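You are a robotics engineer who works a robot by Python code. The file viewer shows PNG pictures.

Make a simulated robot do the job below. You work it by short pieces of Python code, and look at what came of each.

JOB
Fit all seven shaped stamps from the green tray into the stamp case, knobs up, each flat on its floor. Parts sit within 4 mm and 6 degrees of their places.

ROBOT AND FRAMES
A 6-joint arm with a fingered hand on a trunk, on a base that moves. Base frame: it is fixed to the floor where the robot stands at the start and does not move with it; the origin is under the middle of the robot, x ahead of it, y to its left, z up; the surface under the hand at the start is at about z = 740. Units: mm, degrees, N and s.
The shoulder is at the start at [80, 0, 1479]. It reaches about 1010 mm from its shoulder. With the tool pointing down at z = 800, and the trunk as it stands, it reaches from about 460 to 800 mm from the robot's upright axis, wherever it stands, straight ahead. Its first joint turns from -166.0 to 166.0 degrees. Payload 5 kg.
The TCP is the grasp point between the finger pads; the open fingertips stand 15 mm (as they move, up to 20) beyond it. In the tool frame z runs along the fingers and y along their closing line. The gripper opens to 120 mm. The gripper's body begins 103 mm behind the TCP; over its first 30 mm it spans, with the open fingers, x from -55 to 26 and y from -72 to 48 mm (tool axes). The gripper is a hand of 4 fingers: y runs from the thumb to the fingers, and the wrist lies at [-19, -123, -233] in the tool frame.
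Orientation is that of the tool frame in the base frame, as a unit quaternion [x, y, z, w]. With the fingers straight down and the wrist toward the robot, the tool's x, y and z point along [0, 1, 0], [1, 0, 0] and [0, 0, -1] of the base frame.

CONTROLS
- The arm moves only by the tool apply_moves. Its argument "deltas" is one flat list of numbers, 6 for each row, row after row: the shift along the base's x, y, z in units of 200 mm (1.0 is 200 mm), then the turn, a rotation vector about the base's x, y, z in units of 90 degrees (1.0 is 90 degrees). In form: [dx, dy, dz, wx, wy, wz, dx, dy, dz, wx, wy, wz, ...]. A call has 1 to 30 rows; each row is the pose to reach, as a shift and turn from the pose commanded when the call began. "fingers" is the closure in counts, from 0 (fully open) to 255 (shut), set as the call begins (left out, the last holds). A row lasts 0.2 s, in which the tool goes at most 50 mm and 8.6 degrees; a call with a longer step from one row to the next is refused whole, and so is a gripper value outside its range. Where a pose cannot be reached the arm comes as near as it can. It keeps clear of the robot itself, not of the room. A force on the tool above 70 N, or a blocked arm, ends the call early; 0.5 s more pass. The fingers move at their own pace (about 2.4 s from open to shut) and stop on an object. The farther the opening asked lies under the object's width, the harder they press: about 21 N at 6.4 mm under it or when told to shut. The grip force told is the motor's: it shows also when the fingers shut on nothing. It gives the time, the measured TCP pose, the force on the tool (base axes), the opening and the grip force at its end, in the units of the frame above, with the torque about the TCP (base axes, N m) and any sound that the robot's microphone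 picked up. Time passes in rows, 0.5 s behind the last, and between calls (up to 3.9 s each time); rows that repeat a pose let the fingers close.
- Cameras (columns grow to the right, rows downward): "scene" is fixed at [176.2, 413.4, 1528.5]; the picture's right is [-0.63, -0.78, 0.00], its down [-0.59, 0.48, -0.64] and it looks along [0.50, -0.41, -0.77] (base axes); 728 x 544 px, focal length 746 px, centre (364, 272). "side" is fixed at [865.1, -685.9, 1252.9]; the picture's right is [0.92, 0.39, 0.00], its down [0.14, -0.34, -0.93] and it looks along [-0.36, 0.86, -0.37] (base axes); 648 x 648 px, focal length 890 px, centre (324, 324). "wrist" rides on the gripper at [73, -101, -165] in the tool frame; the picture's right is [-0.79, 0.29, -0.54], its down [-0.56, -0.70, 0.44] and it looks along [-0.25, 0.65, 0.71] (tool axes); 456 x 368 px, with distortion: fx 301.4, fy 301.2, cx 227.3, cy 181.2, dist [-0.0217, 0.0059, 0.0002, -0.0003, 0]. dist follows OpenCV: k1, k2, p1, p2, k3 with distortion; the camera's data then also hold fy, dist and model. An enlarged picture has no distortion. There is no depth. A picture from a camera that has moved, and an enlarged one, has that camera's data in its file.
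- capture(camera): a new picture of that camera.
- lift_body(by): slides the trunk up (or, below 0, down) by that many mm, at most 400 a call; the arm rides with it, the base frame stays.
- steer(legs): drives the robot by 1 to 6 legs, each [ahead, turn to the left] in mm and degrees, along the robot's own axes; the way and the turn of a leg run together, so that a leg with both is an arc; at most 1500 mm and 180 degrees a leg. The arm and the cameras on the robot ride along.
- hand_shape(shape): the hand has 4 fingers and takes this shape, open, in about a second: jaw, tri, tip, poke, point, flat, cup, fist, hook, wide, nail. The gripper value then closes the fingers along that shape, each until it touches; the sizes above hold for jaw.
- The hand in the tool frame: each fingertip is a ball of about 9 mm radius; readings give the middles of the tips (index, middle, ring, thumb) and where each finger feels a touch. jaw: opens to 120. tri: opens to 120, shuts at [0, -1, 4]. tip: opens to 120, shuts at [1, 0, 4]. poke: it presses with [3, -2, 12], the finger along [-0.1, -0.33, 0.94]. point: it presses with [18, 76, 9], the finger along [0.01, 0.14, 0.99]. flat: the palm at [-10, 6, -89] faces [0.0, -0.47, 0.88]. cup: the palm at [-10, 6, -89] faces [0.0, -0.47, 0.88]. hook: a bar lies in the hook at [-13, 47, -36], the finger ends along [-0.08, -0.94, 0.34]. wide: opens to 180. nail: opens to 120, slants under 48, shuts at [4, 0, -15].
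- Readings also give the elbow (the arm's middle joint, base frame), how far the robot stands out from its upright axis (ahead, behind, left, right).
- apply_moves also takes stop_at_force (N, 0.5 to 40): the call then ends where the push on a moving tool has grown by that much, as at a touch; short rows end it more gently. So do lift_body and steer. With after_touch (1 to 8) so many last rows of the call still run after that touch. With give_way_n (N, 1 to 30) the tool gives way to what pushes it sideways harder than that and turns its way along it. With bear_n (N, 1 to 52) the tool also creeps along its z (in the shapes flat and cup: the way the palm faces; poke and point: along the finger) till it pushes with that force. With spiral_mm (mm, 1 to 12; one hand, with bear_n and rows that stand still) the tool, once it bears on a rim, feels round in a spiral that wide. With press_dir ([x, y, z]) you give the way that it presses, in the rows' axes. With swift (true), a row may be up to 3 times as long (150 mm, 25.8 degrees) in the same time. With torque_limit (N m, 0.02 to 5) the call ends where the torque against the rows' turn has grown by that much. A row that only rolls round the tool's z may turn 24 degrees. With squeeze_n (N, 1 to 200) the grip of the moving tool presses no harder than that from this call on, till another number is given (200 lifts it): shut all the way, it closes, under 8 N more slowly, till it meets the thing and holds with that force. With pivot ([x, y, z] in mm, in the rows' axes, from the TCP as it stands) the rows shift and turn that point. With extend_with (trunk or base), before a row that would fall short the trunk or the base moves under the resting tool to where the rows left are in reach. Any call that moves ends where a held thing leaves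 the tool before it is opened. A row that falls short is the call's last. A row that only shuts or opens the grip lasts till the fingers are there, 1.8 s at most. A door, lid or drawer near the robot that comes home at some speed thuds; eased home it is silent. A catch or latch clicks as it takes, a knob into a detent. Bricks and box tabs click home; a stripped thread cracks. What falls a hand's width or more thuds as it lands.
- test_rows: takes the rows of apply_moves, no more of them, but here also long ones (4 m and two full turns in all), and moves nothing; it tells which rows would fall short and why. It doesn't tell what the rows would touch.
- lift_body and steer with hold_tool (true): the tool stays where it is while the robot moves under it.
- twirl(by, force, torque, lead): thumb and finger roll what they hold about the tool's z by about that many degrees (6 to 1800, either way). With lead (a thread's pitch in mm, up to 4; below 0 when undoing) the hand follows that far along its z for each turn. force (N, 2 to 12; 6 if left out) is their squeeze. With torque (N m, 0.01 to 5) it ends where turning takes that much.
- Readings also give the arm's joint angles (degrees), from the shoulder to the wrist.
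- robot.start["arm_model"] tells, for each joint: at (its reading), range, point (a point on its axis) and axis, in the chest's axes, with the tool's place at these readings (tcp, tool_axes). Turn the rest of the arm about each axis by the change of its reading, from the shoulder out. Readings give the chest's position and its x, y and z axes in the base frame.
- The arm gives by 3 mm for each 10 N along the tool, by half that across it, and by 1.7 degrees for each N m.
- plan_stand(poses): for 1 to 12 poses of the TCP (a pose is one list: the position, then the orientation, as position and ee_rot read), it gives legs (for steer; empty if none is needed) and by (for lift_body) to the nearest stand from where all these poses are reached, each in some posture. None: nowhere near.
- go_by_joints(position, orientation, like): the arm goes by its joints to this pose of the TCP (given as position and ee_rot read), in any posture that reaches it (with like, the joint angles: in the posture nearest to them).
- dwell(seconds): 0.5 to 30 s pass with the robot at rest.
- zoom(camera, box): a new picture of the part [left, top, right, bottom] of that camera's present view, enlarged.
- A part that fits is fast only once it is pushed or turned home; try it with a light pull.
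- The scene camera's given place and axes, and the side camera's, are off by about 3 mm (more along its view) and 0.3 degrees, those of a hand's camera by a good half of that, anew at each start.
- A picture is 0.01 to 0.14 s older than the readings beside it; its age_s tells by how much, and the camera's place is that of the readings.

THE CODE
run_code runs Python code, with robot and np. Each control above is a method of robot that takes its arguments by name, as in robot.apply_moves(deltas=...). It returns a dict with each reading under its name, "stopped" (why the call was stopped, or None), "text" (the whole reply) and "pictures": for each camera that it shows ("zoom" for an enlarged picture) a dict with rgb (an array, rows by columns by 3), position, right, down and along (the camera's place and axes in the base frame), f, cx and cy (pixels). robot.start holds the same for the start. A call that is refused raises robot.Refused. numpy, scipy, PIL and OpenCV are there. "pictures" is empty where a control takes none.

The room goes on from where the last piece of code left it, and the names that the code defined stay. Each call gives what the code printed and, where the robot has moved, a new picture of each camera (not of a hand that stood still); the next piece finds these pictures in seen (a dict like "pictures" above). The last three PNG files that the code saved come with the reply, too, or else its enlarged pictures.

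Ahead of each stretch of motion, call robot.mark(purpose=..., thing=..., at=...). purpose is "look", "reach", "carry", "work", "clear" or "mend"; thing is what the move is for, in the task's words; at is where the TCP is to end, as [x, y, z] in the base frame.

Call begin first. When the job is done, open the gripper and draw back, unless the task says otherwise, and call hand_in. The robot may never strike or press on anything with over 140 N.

Request:
begin()

```text
The code runs in /workdir/runs/start0.
clock: 0.0
position: [561.7, -314.9, 996.5]
ee_rot: [0.707, 0.707, 0.0, 0.0]
wrist_force: [-0.6, 1.0, 0.5]
moment: [-0.02, 0.04, 0.0]
opening: 119.6
finger_force: 0.0
shape: jaw
fingertips: [[7.8, 68.2, 4.3], [-14.0, 69.1, 5.3], [-36.3, 68.9, -0.1], [0.4, -69.2, 0.9]]
joint angles: [43.0, 19.3, 0.0, 98.1, 24.2, -88.7, -37.2]
elbow: [206.6, -117.7, 1109.2]
trunk travel left (down, up): [-758.0, 82.0]
robot x, y, heading: [5.4, 1.0, -0.1]
stands out: [654.0, 296.0, 338.0, 389.0]
chest position: [0.6, -0.4, 1478.3]
chest axes: [[1.0, 0.0, -0.0001], [0.0, 1.0, 0.0001], [0.0001, -0.0001, 1.0]]
at 0 s; pictures: scene, wrist, side
```

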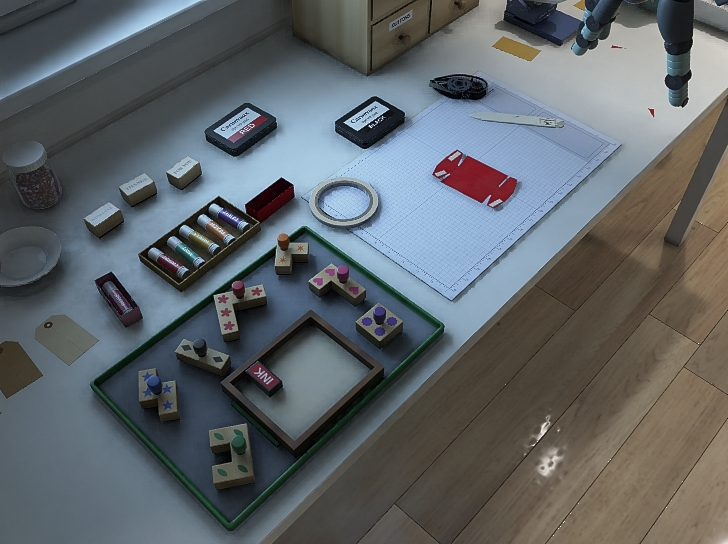

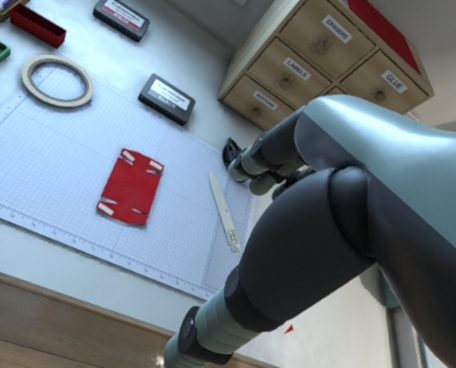

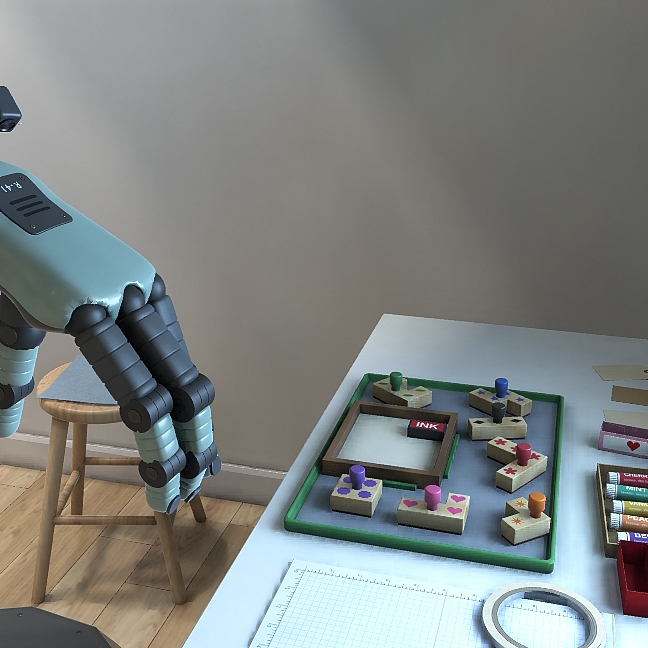

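```python
import numpy as np
from PIL import Image
print(robot.start.keys())
print(robot.start['arm_model'])
for k,v in robot.start['pictures'].items():
    print(k,{a:b for a,b in v.items() if a!='rgb'})
z1=robot.zoom(camera='scene',box=[80,210,460,540])
print({a:b for a,b in z1['pictures']['zoom'].items() if a!='rgb'}, z1['pictures']['zoom']['rgb'].shape)
z2=robot.zoom(camera='side',box=[275,350,585,590])
print({a:b for a,b in z2['pictures']['zoom'].items() if a!='rgb'}, z2['pictures']['zoom']['rgb'].shape)
```

```text
dict_keys(['stopped', 'text', 'clock', 'position', 'ee_rot', 'wrist_force', 'moment', 'opening', 'finger_force', 'shape', 'fingertips', 'joint angles', 'elbow', 'trunk travel left (down, up)', 'robot x, y, heading', 'stands out', 'chest position', 'chest axes', 'pictures', 'arm_model'])
{'at': [42.96, 19.31, 0.0, 98.1, 24.22, -88.66, -37.23], 'range': [[-164.0, 164.0], [-66.0, 124.0], [0.0, 0.0], [2.0, 147.0], [-164.0, 164.0], [-115.0, 115.0], [-172.0, 172.0]], 'point': [[79.9, 0.2, 105.1], [79.9, 0.2, 0.1], [109.5, -27.4, -115.2], [205.2, -116.5, -371.3], [288.9, -194.5, -355.6], [439.1, -334.3, -249.2], [481.2, -334.3, -305.1]], 'axis': [[0.0001, -0.0001, -1.0], [-0.6814, -0.7319, 0.0], [0.0, 0.0, 0.0], [-0.6814, -0.7319, 0.0], [0.6497, -0.6049, 0.4605], [-0.4833, -0.7962, -0.3641], [0.6018, -0.0001, -0.7986]], 'slides': [False, False, False, False, False, False, False], 'tcp': [562.0, -314.9, -482.2], 'tool_axes': [[0.0001, 1.0, -0.0001], [1.0, -0.0001, 0.0], [0.0, -0.0001, -1.0]]}
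scene {'position': array([ 176.2,  413.4, 1528.5]), 'right': array([-0.6318, -0.7752,  0.    ]), 'down': array([-0.5944,  0.4844, -0.6419]), 'along': array([ 0.4976, -0.4055, -0.7668]), 'f': 746.4, 'cx': 364.0, 'cy': 272.0, 'age_s': 0.046}
wrist {'position': array([ 461. , -243.2, 1161.9]), 'right': array([ 0.2882, -0.7887,  0.5431]), 'down': array([-0.7007, -0.5603, -0.4418]), 'along': array([ 0.6527, -0.2533, -0.7141]), 'f': 301.4, 'cx': 227.3, 'cy': 181.2, 'fy': 301.2, 'dist': array([-0.0217,  0.0059,  0.0002, -0.0003,  0.    ]), 'model': 'radial', 'age_s': 0.023}
side {'position': array([ 865.1, -685.9, 1252.9]), 'right': array([0.9203, 0.3913, 0.    ]), 'down': array([ 0.1447, -0.3402, -0.9292]), 'along': array([-0.3636,  0.8551, -0.3697]), 'f': 890.2, 'cx': 324.0, 'cy': 324.0, 'age_s': 0.1}
{'position': array([ 176.2,  413.4, 1528.5]), 'right': array([-0.6318, -0.7752,  0.    ]), 'down': array([-0.5944,  0.4844, -0.6419]), 'along': array([ 0.4976, -0.4055, -0.7668]), 'f': 1230.4, 'cx': 519.0, 'cy': 102.2, 'age_s': 0.046} (544, 728, 3)
{'position': array([ 865.1, -685.9, 1252.9]), 'right': array([0.9203, 0.3913, 0.    ]), 'down': array([ 0.1447, -0.3402, -0.9292]), 'along': array([-0.3636,  0.8551, -0.3697]), 'f': 1860.8, 'cx': 102.4, 'cy': 18.8, 'age_s': 0.1} (648, 648, 3)
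at 0 s; pictures: 002_zoom.png, 003_zoom.png
```

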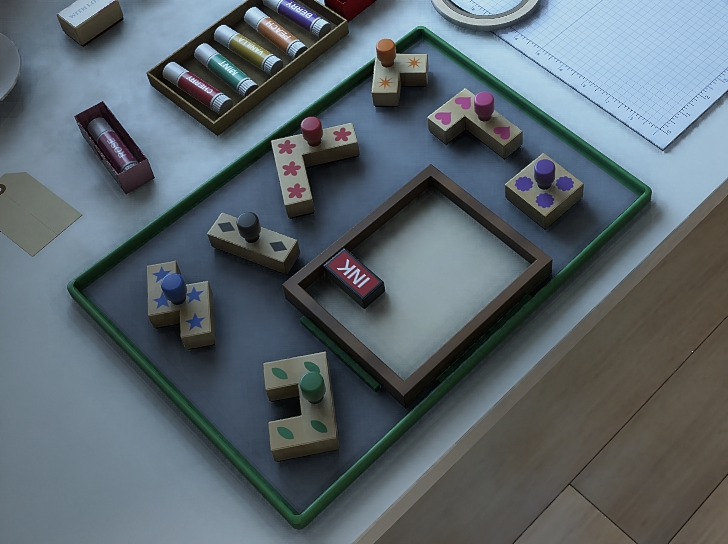

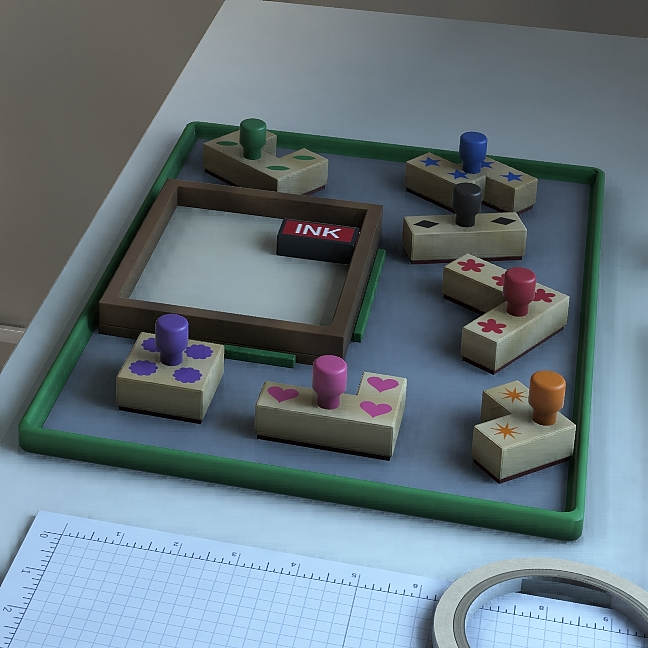

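```python
import cv2, pickle
def cam(p): return {a:b for a,b in p.items()}
def proj(c,P):
    P=np.asarray(P,float); d=P-c['position']
    x=d@c['right']; y=d@c['down']; z=d@c['along']
    u=x/z; v=y/z
    if 'dist' in c and c.get('dist') is not None:
        k1,k2,p1,p2,k3=c['dist']; r2=u*u+v*v
        s=1+k1*r2+k2*r2**2+k3*r2**3
        u,v=u*s+2*p1*u*v+p2*(r2+2*u*u), v*s+p1*(r2+2*v*v)+2*p2*u*v
    return np.stack([c['cx']+c['f']*u, c['cy']+c.get('fy',c['f'])*v],-1)
def ray(c,uv):
    u=(uv[0]-c['cx'])/c['f']; v=(uv[1]-c['cy'])/c.get('fy',c['f'])
    if 'dist' in c and c.get('dist') is not None:
        p=cv2.undistortPoints(np.array([[[u,v]]],float),np.eye(3),np.array(c['dist']))[0,0]; u,v=p
    d=c['along']+u*c['right']+v*c['down']; return d/np.linalg.norm(d)
def onz(c,uv,z):
    d=ray(c,uv); return c['position']+d*(z-c['position'][2])/d[2]
def tri(obs):
    A=np.zeros((3,3));b=np.zeros(3)
    for c,uv in obs:
        d=ray(c,uv);M=np.eye(3)-np.outer(d,d);A+=M;b+=M@c['position']
    P=np.linalg.solve(A,b)
    return P,[np.linalg.norm(np.cross(P-c['position'],ray(c,uv))) for c,uv in obs]
Z1=z1['pictures']['zoom'];Z2=z2['pictures']['zoom']
kn={'orange':((385,45),(547,378)),'pink':((484,98),(330,362)),'purple':((545,165),(172,321)),'red':((311,123),(519,274)),'black':((248,219),(467,188)),'blue':((173,282),(473,137)),'green':((312,381),(253,123))}
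for k,(a,b) in kn.items(): print(k,tri([(Z1,a),(Z2,b)]))
for a,b in [((431,164),(340,333)),((552,259),(99,304)),((404,394),(167,180)),((284,286),(382,205))]: print(tri([(Z1,a),(Z2,b)]))
ZS={}
for n,box in dict(case=[210,295,400,460],a=[255,215,415,355],b=[165,265,295,385],c=[125,360,275,500]).items():
    ZS[n]=robot.zoom(camera='scene',box=box)['pictures']['zoom']
    Image.fromarray(ZS[n]['rgb']).save(f'zs_{n}.png')
```

```text
orange (array([769.46429039,  67.13035635, 787.18856867]), [np.float64(3.66830684921169), np.float64(3.6683068492117656)])
pink (array([674.36841614,  39.46348483, 787.72418898]), [np.float64(3.109640751929887), np.float64(3.109640751929869)])
purple (array([593.94723078,  44.40709945, 787.6697579 ]), [np.float64(2.864701604921665), np.float64(2.864701604921484)])
red (array([738.54967834, 158.65178104, 786.95972342]), [np.float64(3.819149366325385), np.float64(3.819149366325254)])
black (array([692.54142049, 243.27254223, 786.65213176]), [np.float64(3.360193537091523), np.float64(3.360193537091798)])
blue (array([680.5068012 , 311.68255228, 785.74078537]), [np.float64(3.1495269349153117), np.float64(3.1495269349152872)])
green (array([555.50583223, 277.85901562, 785.9443059 ]), [np.float64(2.5985436622136873), np.float64(2.5985436622137366)])
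(array([662.31434912, 101.51124004, 765.78150472]), [np.float64(3.319933944220703), np.float64(3.3199339442208196)])
(array([538.8766702 ,  83.50361687, 763.10645354]), [np.float64(2.676937970160165), np.float64(2.6769379701601212)])
(array([519.65843801, 230.46124488, 762.85381723]), [np.float64(2.9517480282719264), np.float64(2.9517480282721498)])
(array([643.40660735, 248.41320263, 763.09178031]), [np.float64(2.4063643816334617), np.float64(2.4063643816337343)])
at 0 s; pictures: zs_a.png, zs_b.png, zs_c.png
```

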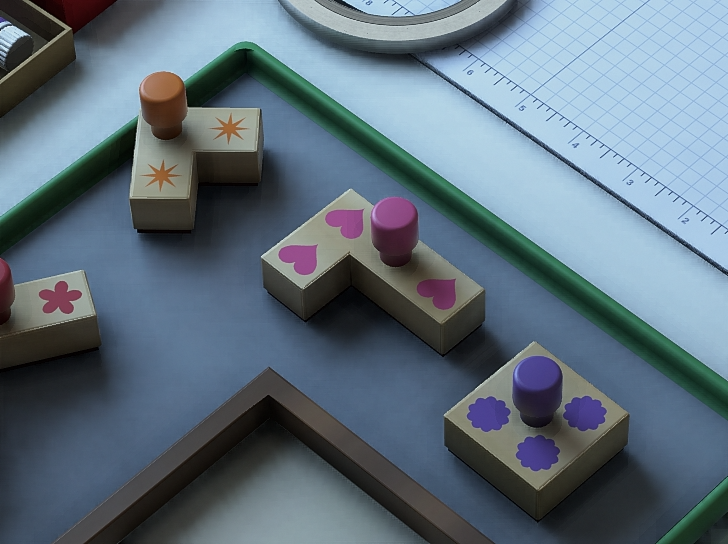

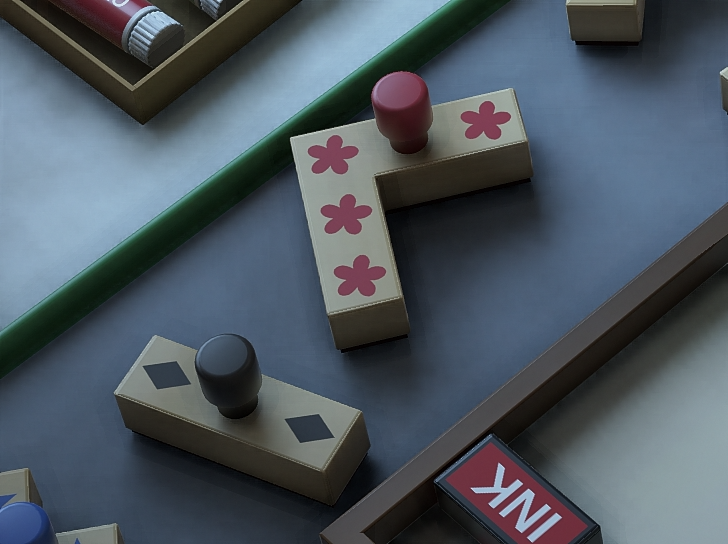

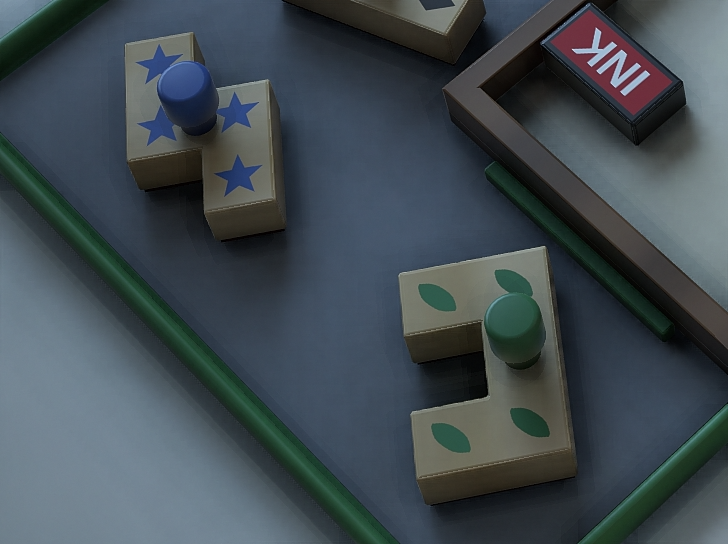

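```python
ZD={}
for n,box in dict(case=[315,385,470,540],a=[385,430,560,570],b=[365,355,555,480]).items():
    ZD[n]=robot.zoom(camera='side',box=box)['pictures']['zoom']
Image.fromarray(ZS['case']['rgb']).save('zs_case.png')
Image.fromarray(ZD['case']['rgb']).save('zd_case.png')
Image.fromarray(ZD['a']['rgb']).save('zd_a.png')
```

```text
at 0 s; pictures: zs_case.png, zd_case.png, zd_a.png
```

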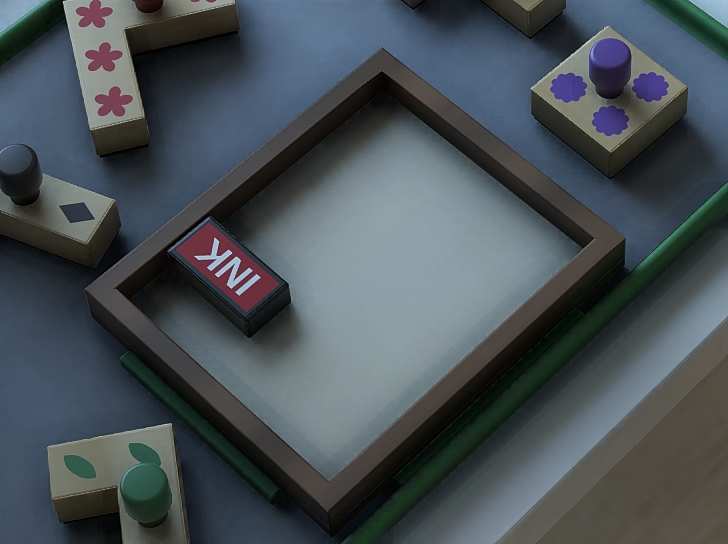

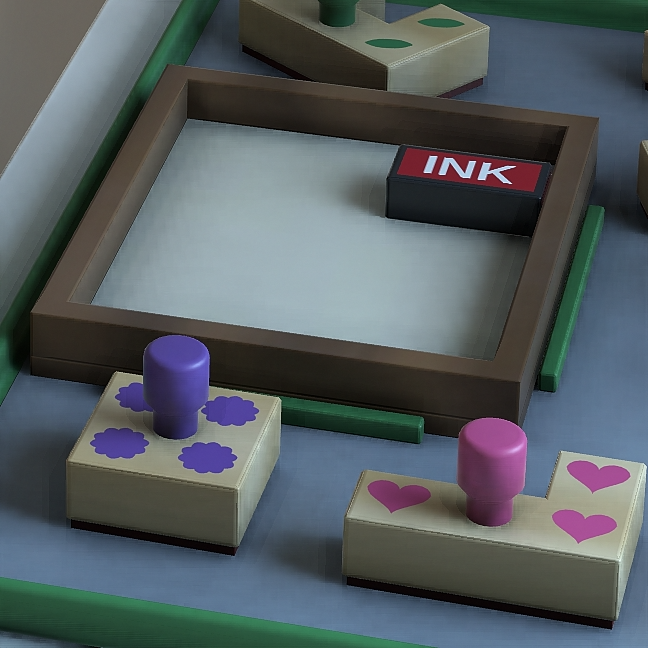

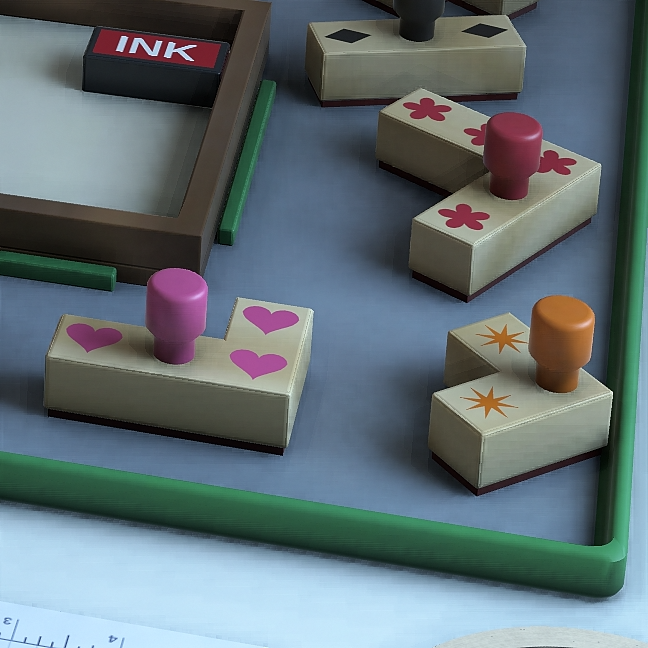

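```python
from scipy.spatial.transform import Rotation as R
from scipy.optimize import least_squares
S={'orange':('a',[(263,108),(262,151),(196,152),(191,198),(130,198)]),
'pink':('a',[(351,189),(485,290),(443,324),(350,253),(303,290),(262,257)]),
'purple':('a',[(534,341),(630,416),(539,490),(444,416)]),
'red':('b',[(290,138),(513,88),(528,140),(375,176),(402,296),(329,315)]),
'black':('b',[(155,335),(363,411),(324,471),(114,393)]),
'blue':('c',[(125,43),(192,32),(269,80),(275,199),(204,210),(201,148),(127,160)]),
'green':('c',[(399,274),(546,246),(575,449),(417,479),(411,412),(489,398),(482,321),(405,336)]),
'out':('case',[(383,48),(625,238),(329,512),(85,289)]),
'in':('case',[(383,71),(595,238),(329,482),(115,289)]),
'ink':('case',[(209,216),(290,284),(247,319),(167,250)])}
for k,(c,pts) in S.items():
    P=np.array([onz(ZS[c],p,763) for p in pts])[:,:2]
    d=np.roll(P,-1,0)-P
    print(k,P.round(1).tolist(),'\n   ',np.linalg.norm(d,axis=1).round(1),np.degrees(np.arctan2(d[:,1],d[:,0])).round(1))
D={'out':('case',[(168,65),(599,118),(520,383),(31,312)]),'in':('case',[(188,80),(567,127),(494,360),(66,302)]),'ink':('case',[(400,144),(553,163),(542,194),(387,175)]),
'purple':('case',[(114,372),(281,397),(238,490),(66,461)]),'pink':('case',[(363,470),(343,517),(619,562),(646,463),(561,451),(547,499)])}
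for k,(c,pts) in D.items():
    P=np.array([onz(ZD[c],p,763) for p in pts])[:,:2]
    d=np.roll(P,-1,0)-P
    print(k,P.round(1).tolist(),'\n   ',np.linalg.norm(d,axis=1).round(1),np.degrees(np.arctan2(d[:,1],d[:,0])).round(1))
Image.fromarray(ZD['b']['rgb']).save('zd_b.png')
ZS['hand']=robot.zoom(camera='scene',box=[555,0,715,120])['pictures']['zoom']
ZD['hand']=robot.zoom(camera='side',box=[0,290,240,530])['pictures']['zoom']
Image.fromarray(ZS['hand']['rgb']).save('zs_hand.png')
Image.fromarray(ZD['hand']['rgb']).save('zd_hand.png')
```

```text
orange [[761.8, 34.3], [745.7, 46.7], [759.9, 64.9], [743.7, 78.6], [757.1, 95.0]] 
    [20.4 23.2 21.2 21.1 60.9] [142.5  52.  139.7  50.8 -85.5]
pink [[712.0, 33.1], [647.8, 25.5], [645.4, 45.6], [689.4, 50.9], [686.6, 73.1], [706.9, 75.3]] 
    [64.6 20.2 44.3 22.3 20.4 42.4] [-173.2   96.8    7.    97.1    6.1  -83.2]
purple [[620.7, 26.6], [577.3, 22.1], [573.7, 63.8], [615.6, 69.1]] 
    [43.6 41.9 42.3 42.8] [-174.1   95.     7.1  -83.1]
red [[765.8, 185.6], [740.7, 125.5], [722.0, 133.0], [738.8, 174.2], [698.6, 191.1], [705.9, 210.3]] 
    [65.2 20.1 44.4 43.6 20.5 64.8] [-112.7  158.1   67.9  157.1   69.1  -22.3]
black [[730.4, 250.9], [673.2, 220.1], [663.6, 238.5], [720.8, 269.2]] 
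    [64.9 20.7 64.9 20.7] [-151.7  117.6   28.3  -62.3]
blue [[723.9, 317.3], [714.4, 299.2], [684.0, 289.4], [646.8, 308.9], [656.9, 327.1], [676.1, 317.4], [686.5, 336.7]] 
    [20.4 31.9 42.1 20.8 21.5 21.9 42.2] [-117.9 -162.1  152.4   61.   -26.8   61.7  -27.4]
green [[602.2, 293.3], [582.7, 255.0], [524.4, 283.8], [544.7, 322.8], [562.9, 313.5], [552.6, 294.1], [574.1, 282.7], [584.1, 302.4]] 
    [43.  65.1 44.  20.4 22.  24.4 22.1 20.2] [-116.9  153.7   62.4  -27.1 -118.   -28.    63.2  -26.7]
out [[667.4, 101.3], [541.3, 84.5], [521.1, 232.5], [647.8, 249.5]] 
    [127.2 149.4 127.9 149.6] [-172.4   97.8    7.7  -82.5]
in [[658.5, 107.9], [548.2, 93.0], [530.1, 225.9], [641.0, 241.1]] 
    [111.2 134.2 111.9 134.4] [-172.3   97.8    7.8  -82.5]
ink [[645.6, 197.3], [602.8, 191.0], [600.6, 211.3], [643.0, 217.4]] 
    [43.2 20.4 42.9 20.3] [-171.6   96.2    8.3  -82.7]
out [[517.6, 228.9], [642.5, 245.6], [661.8, 99.0], [536.3, 83.1]] 
    [126.  147.9 126.6 147. ] [   7.6  -82.5 -172.8   97.3]
in [[526.4, 222.1], [635.6, 236.7], [652.7, 107.0], [542.6, 91.3]] 
    [110.2 130.8 111.2 131.8] [   7.6  -82.5 -171.9   97. ]
ink [[595.3, 208.4], [637.9, 214.3], [640.0, 195.8], [597.6, 189.6]] 
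    [43.  18.6 42.8 19. ] [   7.9  -83.5 -171.7   97. ]
purple [[566.9, 64.3], [609.3, 69.5], [613.8, 26.5], [571.5, 22.1]] 
    [42.7 43.3 42.5 42.4] [   7.1  -84.  -174.1   96.2]
pink [[638.3, 46.2], [640.3, 25.4], [704.5, 32.7], [699.8, 75.7], [679.6, 72.8], [682.2, 51.4]] 
    [20.9 64.6 43.2 20.4 21.6 44.2] [ -84.5    6.5   96.3 -171.9  -83.1 -173.3]
at 0 s; pictures: zd_b.png, zs_hand.png, zd_hand.png
```

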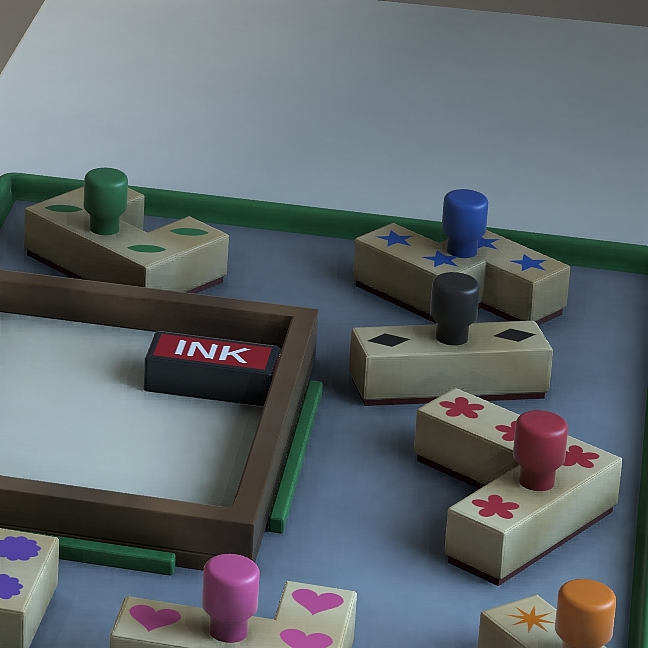

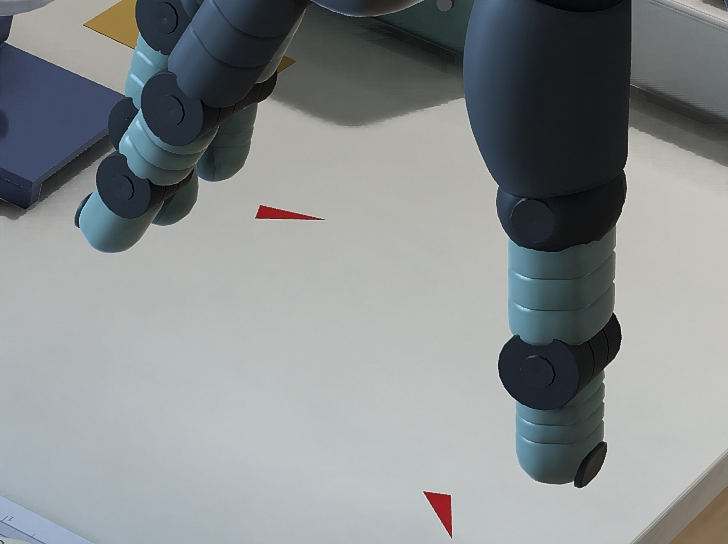

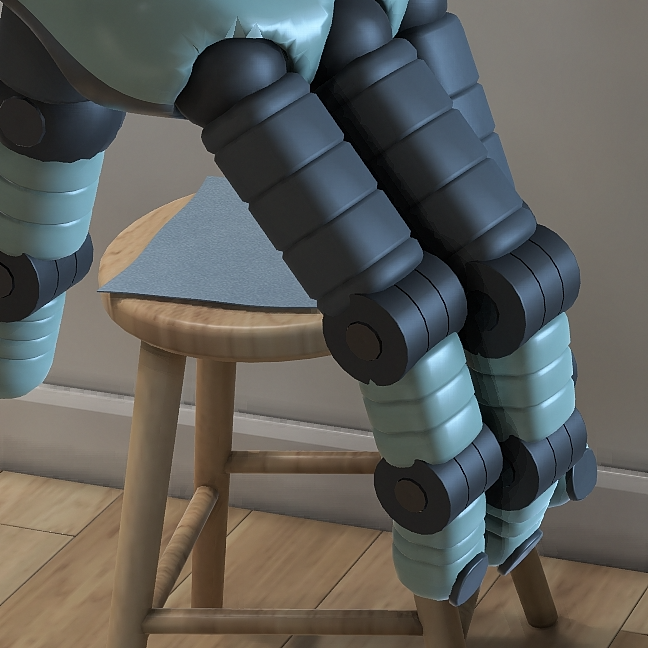

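```python
# local cells, knob (cell units), initial yaw guess
PIECES={
'pink':dict(cells=[(0,0),(1,0),(2,0),(2,1)],knob=(1,0),yaw=6.6),
'purple':dict(cells=[(0,0),(1,0),(0,1),(1,1)],knob=(.5,.5),yaw=6.3),
'orange':dict(cells=[(0,0),(1,0),(0,1)],knob=(0,0),yaw=141),
'red':dict(cells=[(0,0),(1,0),(2,0),(0,1),(0,2)],knob=(0,1),yaw=157.6),
'black':dict(cells=[(0,0),(1,0),(2,0)],knob=(1,0),yaw=28.3),
'blue':dict(cells=[(0,0),(1,0),(1,-1),(2,-1)],knob=(1,-.5),yaw=-27.4),
'green':dict(cells=[(0,0),(1,0),(2,0),(0,1),(2,1)],knob=(1,0),yaw=-26.7)}
def rot2(a):
    a=np.radians(a);return np.array([[np.cos(a),-np.sin(a)],[np.sin(a),np.cos(a)]])
for k,p in PIECES.items():
    kk=onz(Z1,kn[k][0],787)[:2]; p['xy']=kk
    print(k,kk.round(1),[(kk+rot2(p['yaw'])@((np.array(c)-p['knob'])*22)).round(0).tolist() for c in p['cells']])
W,H=5,6; blocked={(3,4),(4,4)}
pl={}
for k,p in PIECES.items():
    L=[];seen_=set()
    for r in range(4):
        M=rot2(90*r).round()
        cs=[tuple((M@c).astype(int)) for c in p['cells']]; kb=M@p['knob']
        for i in range(-3,8):
            for j in range(-3,9):
                s=frozenset((int(a+i),int(b+j)) for a,b in cs)
                if all(0<=a<W and 0<=b<H for a,b in s) and not s&blocked and s not in seen_:
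                    seen_.add(s);L.append((s,r,kb+(i,j)))
    pl[k]=L
sols=[]
def rec(free,left,cur):
    if not left: sols.append(dict(cur));return
    c=min(free)
    for k in left:
        for s,r,kb in pl[k]:
            if c in s and s<=free:
                cur[k]=(s,r,kb);rec(free-s,left-{k},cur);del cur[k]
rec(frozenset((i,j) for i in range(W) for j in range(H))-blocked,frozenset(PIECES),{})
print(len(sols))
let=dict(pink='P',purple='U',orange='O',red='R',black='K',blue='B',green='G')
for s in sols:
    g=[['#']*W for _ in range(H)]
    for k,(c,r,kb) in s.items():
        for a,b in c:g[b][a]=let[k]
    print('\n'.join(' '.join(r) for r in g[::-1]))
    print({k:(round((7.7+90*r-PIECES[k]['yaw']+180)%360-180),kb.tolist()) for k,(c,r,kb) in s.items()})
```

```text
pink [678.2  39.9] [[656.0, 37.0], [678.0, 40.0], [700.0, 42.0], [697.0, 64.0]]
purple [597.1  45.1] [[587.0, 33.0], [609.0, 35.0], [585.0, 55.0], [607.0, 57.0]]
orange [773.9  67.7] [[774.0, 68.0], [757.0, 82.0], [760.0, 51.0]]
red [742.9 159.5] [[751.0, 180.0], [731.0, 188.0], [711.0, 197.0], [743.0, 160.0], [735.0, 139.0]]
black [696.1 244.3] [[677.0, 234.0], [696.0, 244.0], [715.0, 255.0]]
blue [683.2 312.8] [[669.0, 333.0], [688.0, 323.0], [678.0, 303.0], [698.0, 293.0]]
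green [557.6 279. ] [[538.0, 289.0], [558.0, 279.0], [577.0, 269.0], [548.0, 309.0], [587.0, 289.0]]
3
O O P P P
R O P # #
R K K K B
R R R B B
U U G B G
U U G G G
{'purple': (1, [0.5, 0.5]), 'red': (-150, [0.0, 3.0]), 'orange': (47, [1.0, 5.0]), 'black': (-21, [2.0, 3.0]), 'green': (34, [3.0, 0.0]), 'pink': (-179, [3.0, 5.0]), 'blue': (125, [3.5, 2.0])}
P P K K K
R P O # #
R P O O B
R R R B B
U U G B G
U U G G G
{'purple': (1, [0.5, 0.5]), 'red': (-150, [0.0, 3.0]), 'pink': (91, [1.0, 4.0]), 'green': (34, [3.0, 0.0]), 'orange': (-133, [2.0, 3.0]), 'black': (-21, [3.0, 5.0]), 'blue': (125, [3.5, 2.0])}
G G K K K
G B B # #
G G B B P
R O P P P
R O O U U
R R R U U
{'red': (-150, [0.0, 1.0]), 'green': (-56, [0.0, 4.0]), 'orange': (-133, [1.0, 1.0]), 'blue': (35, [2.0, 3.5]), 'pink': (1, [3.0, 2.0]), 'black': (-21, [3.0, 5.0]), 'purple': (1, [3.5, 0.5])}
at 0 s; pictures: none, as the robot has not moved
```

```python
PIECES['blue'].update(cells=[(0,0),(1,0),(1,1),(2,1)],knob=(1,.5))
pl={}
for k,p in PIECES.items():
    L=[];seen_=set()
    for r in range(4):
        M=rot2(90*r).round()
        cs=[tuple((M@c).astype(int)) for c in p['cells']]; kb=M@p['knob']
        for i in range(-3,8):
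            for j in range(-3,9):
                s=frozenset((int(a+i),int(b+j)) for a,b in cs)
                if all(0<=a<W and 0<=b<H for a,b in s) and not s&blocked and s not in seen_:
                    seen_.add(s);L.append((s,r,kb+(i,j)))
    pl[k]=L
sols=[]
rec(frozenset((i,j) for i in range(W) for j in range(H))-blocked,frozenset(PIECES),{})
print(len(sols))
for s in sols:
    g=[['#']*W for _ in range(H)]
    for k,(c,r,kb) in s.items():
        for a,b in c:g[b][a]=let[k]
    print('\n'.join(' '.join(r) for r in g[::-1]))
    print({k:(round((7.7+90*r-PIECES[k]['yaw']+180)%360-180),kb.tolist()) for k,(c,r,kb) in s.items()})
```

```text
1
U U R R R
U U R # #
O O R G G
P O B B G
P B B G G
P P K K K
{'pink': (-89, [0.0, 1.0]), 'orange': (47, [1.0, 3.0]), 'purple': (1, [0.5, 4.5]), 'blue': (35, [2.0, 1.5]), 'black': (-21, [3.0, 0.0]), 'red': (120, [3.0, 5.0]), 'green': (124, [4.0, 2.0])}
at 0 s; pictures: none, as the robot has not moved
```

```python
SOL=sols[0]
AM=robot.start['arm_model']
q0=np.array(AM['at']);pts=np.array(AM['point']);axs=np.array(AM['axis']);rng=np.array(AM['range'])
T0=np.array(AM['tcp']);A0=np.array(AM['tool_axes']).T
def fk(q,chest=np.array([0.6,-0.4,1478.3]),allp=False):
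    Rm=np.eye(3);t=np.zeros(3);P=[]
    for i in range(7):
        P.append(Rm@pts[i]+t+chest)
        if i==2: continue
        Ri=R.from_rotvec(axs[i]/np.linalg.norm(axs[i])*np.radians(q[i]-q0[i])).as_matrix()
        t=Rm@(pts[i]-Ri@pts[i])+t;Rm=Rm@Ri
    if allp: return np.array(P)
    return Rm@T0+t+chest,Rm@A0
RD=np.array([[0,1,0],[1,0,0],[0,0,-1.]])
def Ryaw(y): return R.from_euler('z',y,degrees=True).as_matrix()@RD
idx=[0,1,3,4,5,6]
def ik(p,Rm,qs,dz=0):
    ch=np.array([0.6,-0.4,1478.3+dz])
    def f(x):
        q=np.zeros(7);q[idx]=x;a,b=fk(q,ch)
        return np.r_[a-p,200*R.from_matrix(b@Rm.T).as_rotvec()]
    r=least_squares(f,np.clip(qs[idx],rng[idx,0]+.01,rng[idx,1]-.01),bounds=(rng[idx,0],rng[idx,1]))
    q=np.zeros(7);q[idx]=r.x;return q,np.linalg.norm(r.fun)
CASE=dict(c=np.array([592.,165.5]),yaw=7.7)
def slot(k): return CASE['c']+rot2(CASE['yaw'])@((SOL[k][2]-np.array([2,2.5]))*22)
for dz in (0,-120):
    print('dz',dz)
    for k in PIECES:
        for nm,xy in (('pick',PIECES[k]['xy']),('put',slot(k))):
            ok=[]
            for sg in (1,-1):
                q=q0.copy()
                for y in range(0,136,15):
                    q,e=ik(np.r_[xy,782],Ryaw(sg*y),q,dz)
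                    if e>0.5:break
                ok.append(sg*(y-15) if e>.5 else sg*y)
            print(' ',k,nm,xy.round(),ok,ik(np.r_[xy,782],Ryaw(0),q0,dz)[0].round())
```

```text
dz 0
  pink pick [678.  40.] [75, -75] [ -3.  15.   0.  68.  -2. -46.   3.]
  pink put [553. 127.] [135, -135] [-17.  -2.   0.  89. -13. -52.  22.]
  purple pick [597.  45.] [105, -120] [ -4.   3.   0.  84.  -3. -50.   5.]
  purple put [553. 205.] [135, -105] [-28.   3.   0.  84. -20. -55.  35.]
  orange pick [774.  68.] [15, -30] [ -5.  35.   0.  35.  -5. -33.   8.]
  orange put [569. 173.] [120, -105] [-23.   3.   0.  84. -17. -53.  29.]
  red pick [743. 160.] [30, -30] [-15.  31.   0.  42. -14. -38.  23.]
  red put [606. 223.] [105, -75] [-27.  11.   0.  73. -20. -52.  35.]
  black pick [696. 244.] [60, -30] [-25.  27.   0.  49. -21. -44.  36.]
  black put [621. 114.] [105, -90] [-13.   8.   0.  78. -10. -50.  17.]
  blue pick [683. 313.] [60, -15] [-31.  32.   0.  40. -27. -43.  47.]
  blue put [595. 144.] [105, -105] [-18.   5.   0.  81. -14. -51.  23.]
  green pick [558. 279.] [120, -75] [-36.   9.   0.  76. -25. -56.  45.]
  green put [637. 160.] [90, -75] [-18.  12.   0.  72. -14. -49.  24.]
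dz -120
  pink pick [678.  40.] [105, -120] [ -3.  14.   0.  90.  -2. -67.   3.]
  pink put [553. 127.] [120, -75] [-17.  -1.   0. 109. -11. -72.  17.]
  purple pick [597.  45.] [120, -90] [ -4.   3.   0. 104.  -2. -70.   4.]
  purple put [553. 205.] [135, -75] [-28.   3.   0. 104. -17. -74.  28.]
  orange pick [774.  68.] [60, -75] [ -5.  29.   0.  67.  -3. -59.   6.]
  orange put [569. 173.] [135, -90] [-23.   3.   0. 104. -14. -73.  23.]
  red pick [743. 160.] [75, -60] [-15.  26.   0.  71. -10. -61.  17.]
  red put [606. 223.] [135, -120] [-27.  11.   0.  94. -17. -72.  27.]
  black pick [696. 244.] [90, -60] [-25.  24.   0.  75. -16. -65.  27.]
  black put [621. 114.] [135, -105] [-13.   7.   0.  98.  -8. -70.  13.]
  blue pick [683. 313.] [90, -60] [-31.  27.   0.  70. -20. -65.  35.]
  blue put [595. 144.] [135, -90] [-18.   5.   0. 101. -11. -71.  18.]
  green pick [558. 279.] [135, -90] [-36.   9.   0.  96. -22. -75.  36.]
  green put [637. 160.] [135, -120] [-18.  11.   0.  93. -11. -69.  19.]
at 0 s; pictures: none, as the robot has not moved
```

```python
SC=robot.start['pictures']['scene'];SD=robot.start['pictures']['side']
def zoom_at(name,c,P,mag=6):
    uv=proj(c,P);h,w=c['rgb'].shape[:2]
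    bw,bh=w/mag,h/mag
    l=np.clip(uv[0]-bw/2,0,w-bw);t=np.clip(uv[1]-bh/2,0,h-bh)
    p=robot.zoom(camera=name,box=[int(l),int(t),int(l+bw),int(t+bh)])['pictures']['zoom']
    p=dict(p);p['name']=name;return p
IM0={}
for k,p in PIECES.items():
    cen=p['xy']+rot2(p['yaw'])@((np.mean(p['cells'],0)-p['knob'])*22)
    IM0[k]=[zoom_at('scene',SC,np.r_[cen,765]),zoom_at('side',SD,np.r_[cen,765])]
IM0['case']=[zoom_at('scene',SC,np.r_[CASE['c'],760],3.6),zoom_at('side',SD,np.r_[CASE['c'],760],4)]
def crop(p,P,half=130,s=3):
    uv=proj(p,P).round().astype(int)
    im=Image.fromarray(p['rgb']).crop((uv[0]-half,uv[1]-half,uv[0]+half,uv[1]+half))
    return im.resize((2*half*s,2*half*s),Image.BICUBIC)
a=crop(IM0['purple'][0],[597,45,765],150,3);b=crop(IM0['purple'][1],[594,45,765],180,3)
a.save('a.png');b.save('b.png')
print({a:b for a,b in IM0['purple'][0].items() if a!='rgb'})
```

```text
{'position': array([ 176.2,  413.4, 1528.5]), 'right': array([-0.6318, -0.7752,  0.    ]), 'down': array([-0.5944,  0.4844, -0.6419]), 'along': array([ 0.4976, -0.4055, -0.7668]), 'f': 4453.8, 'cx': 274.5, 'cy': -14.4, 'age_s': 0.046, 'name': 'scene'}
at 0 s; pictures: a.png, b.png
```

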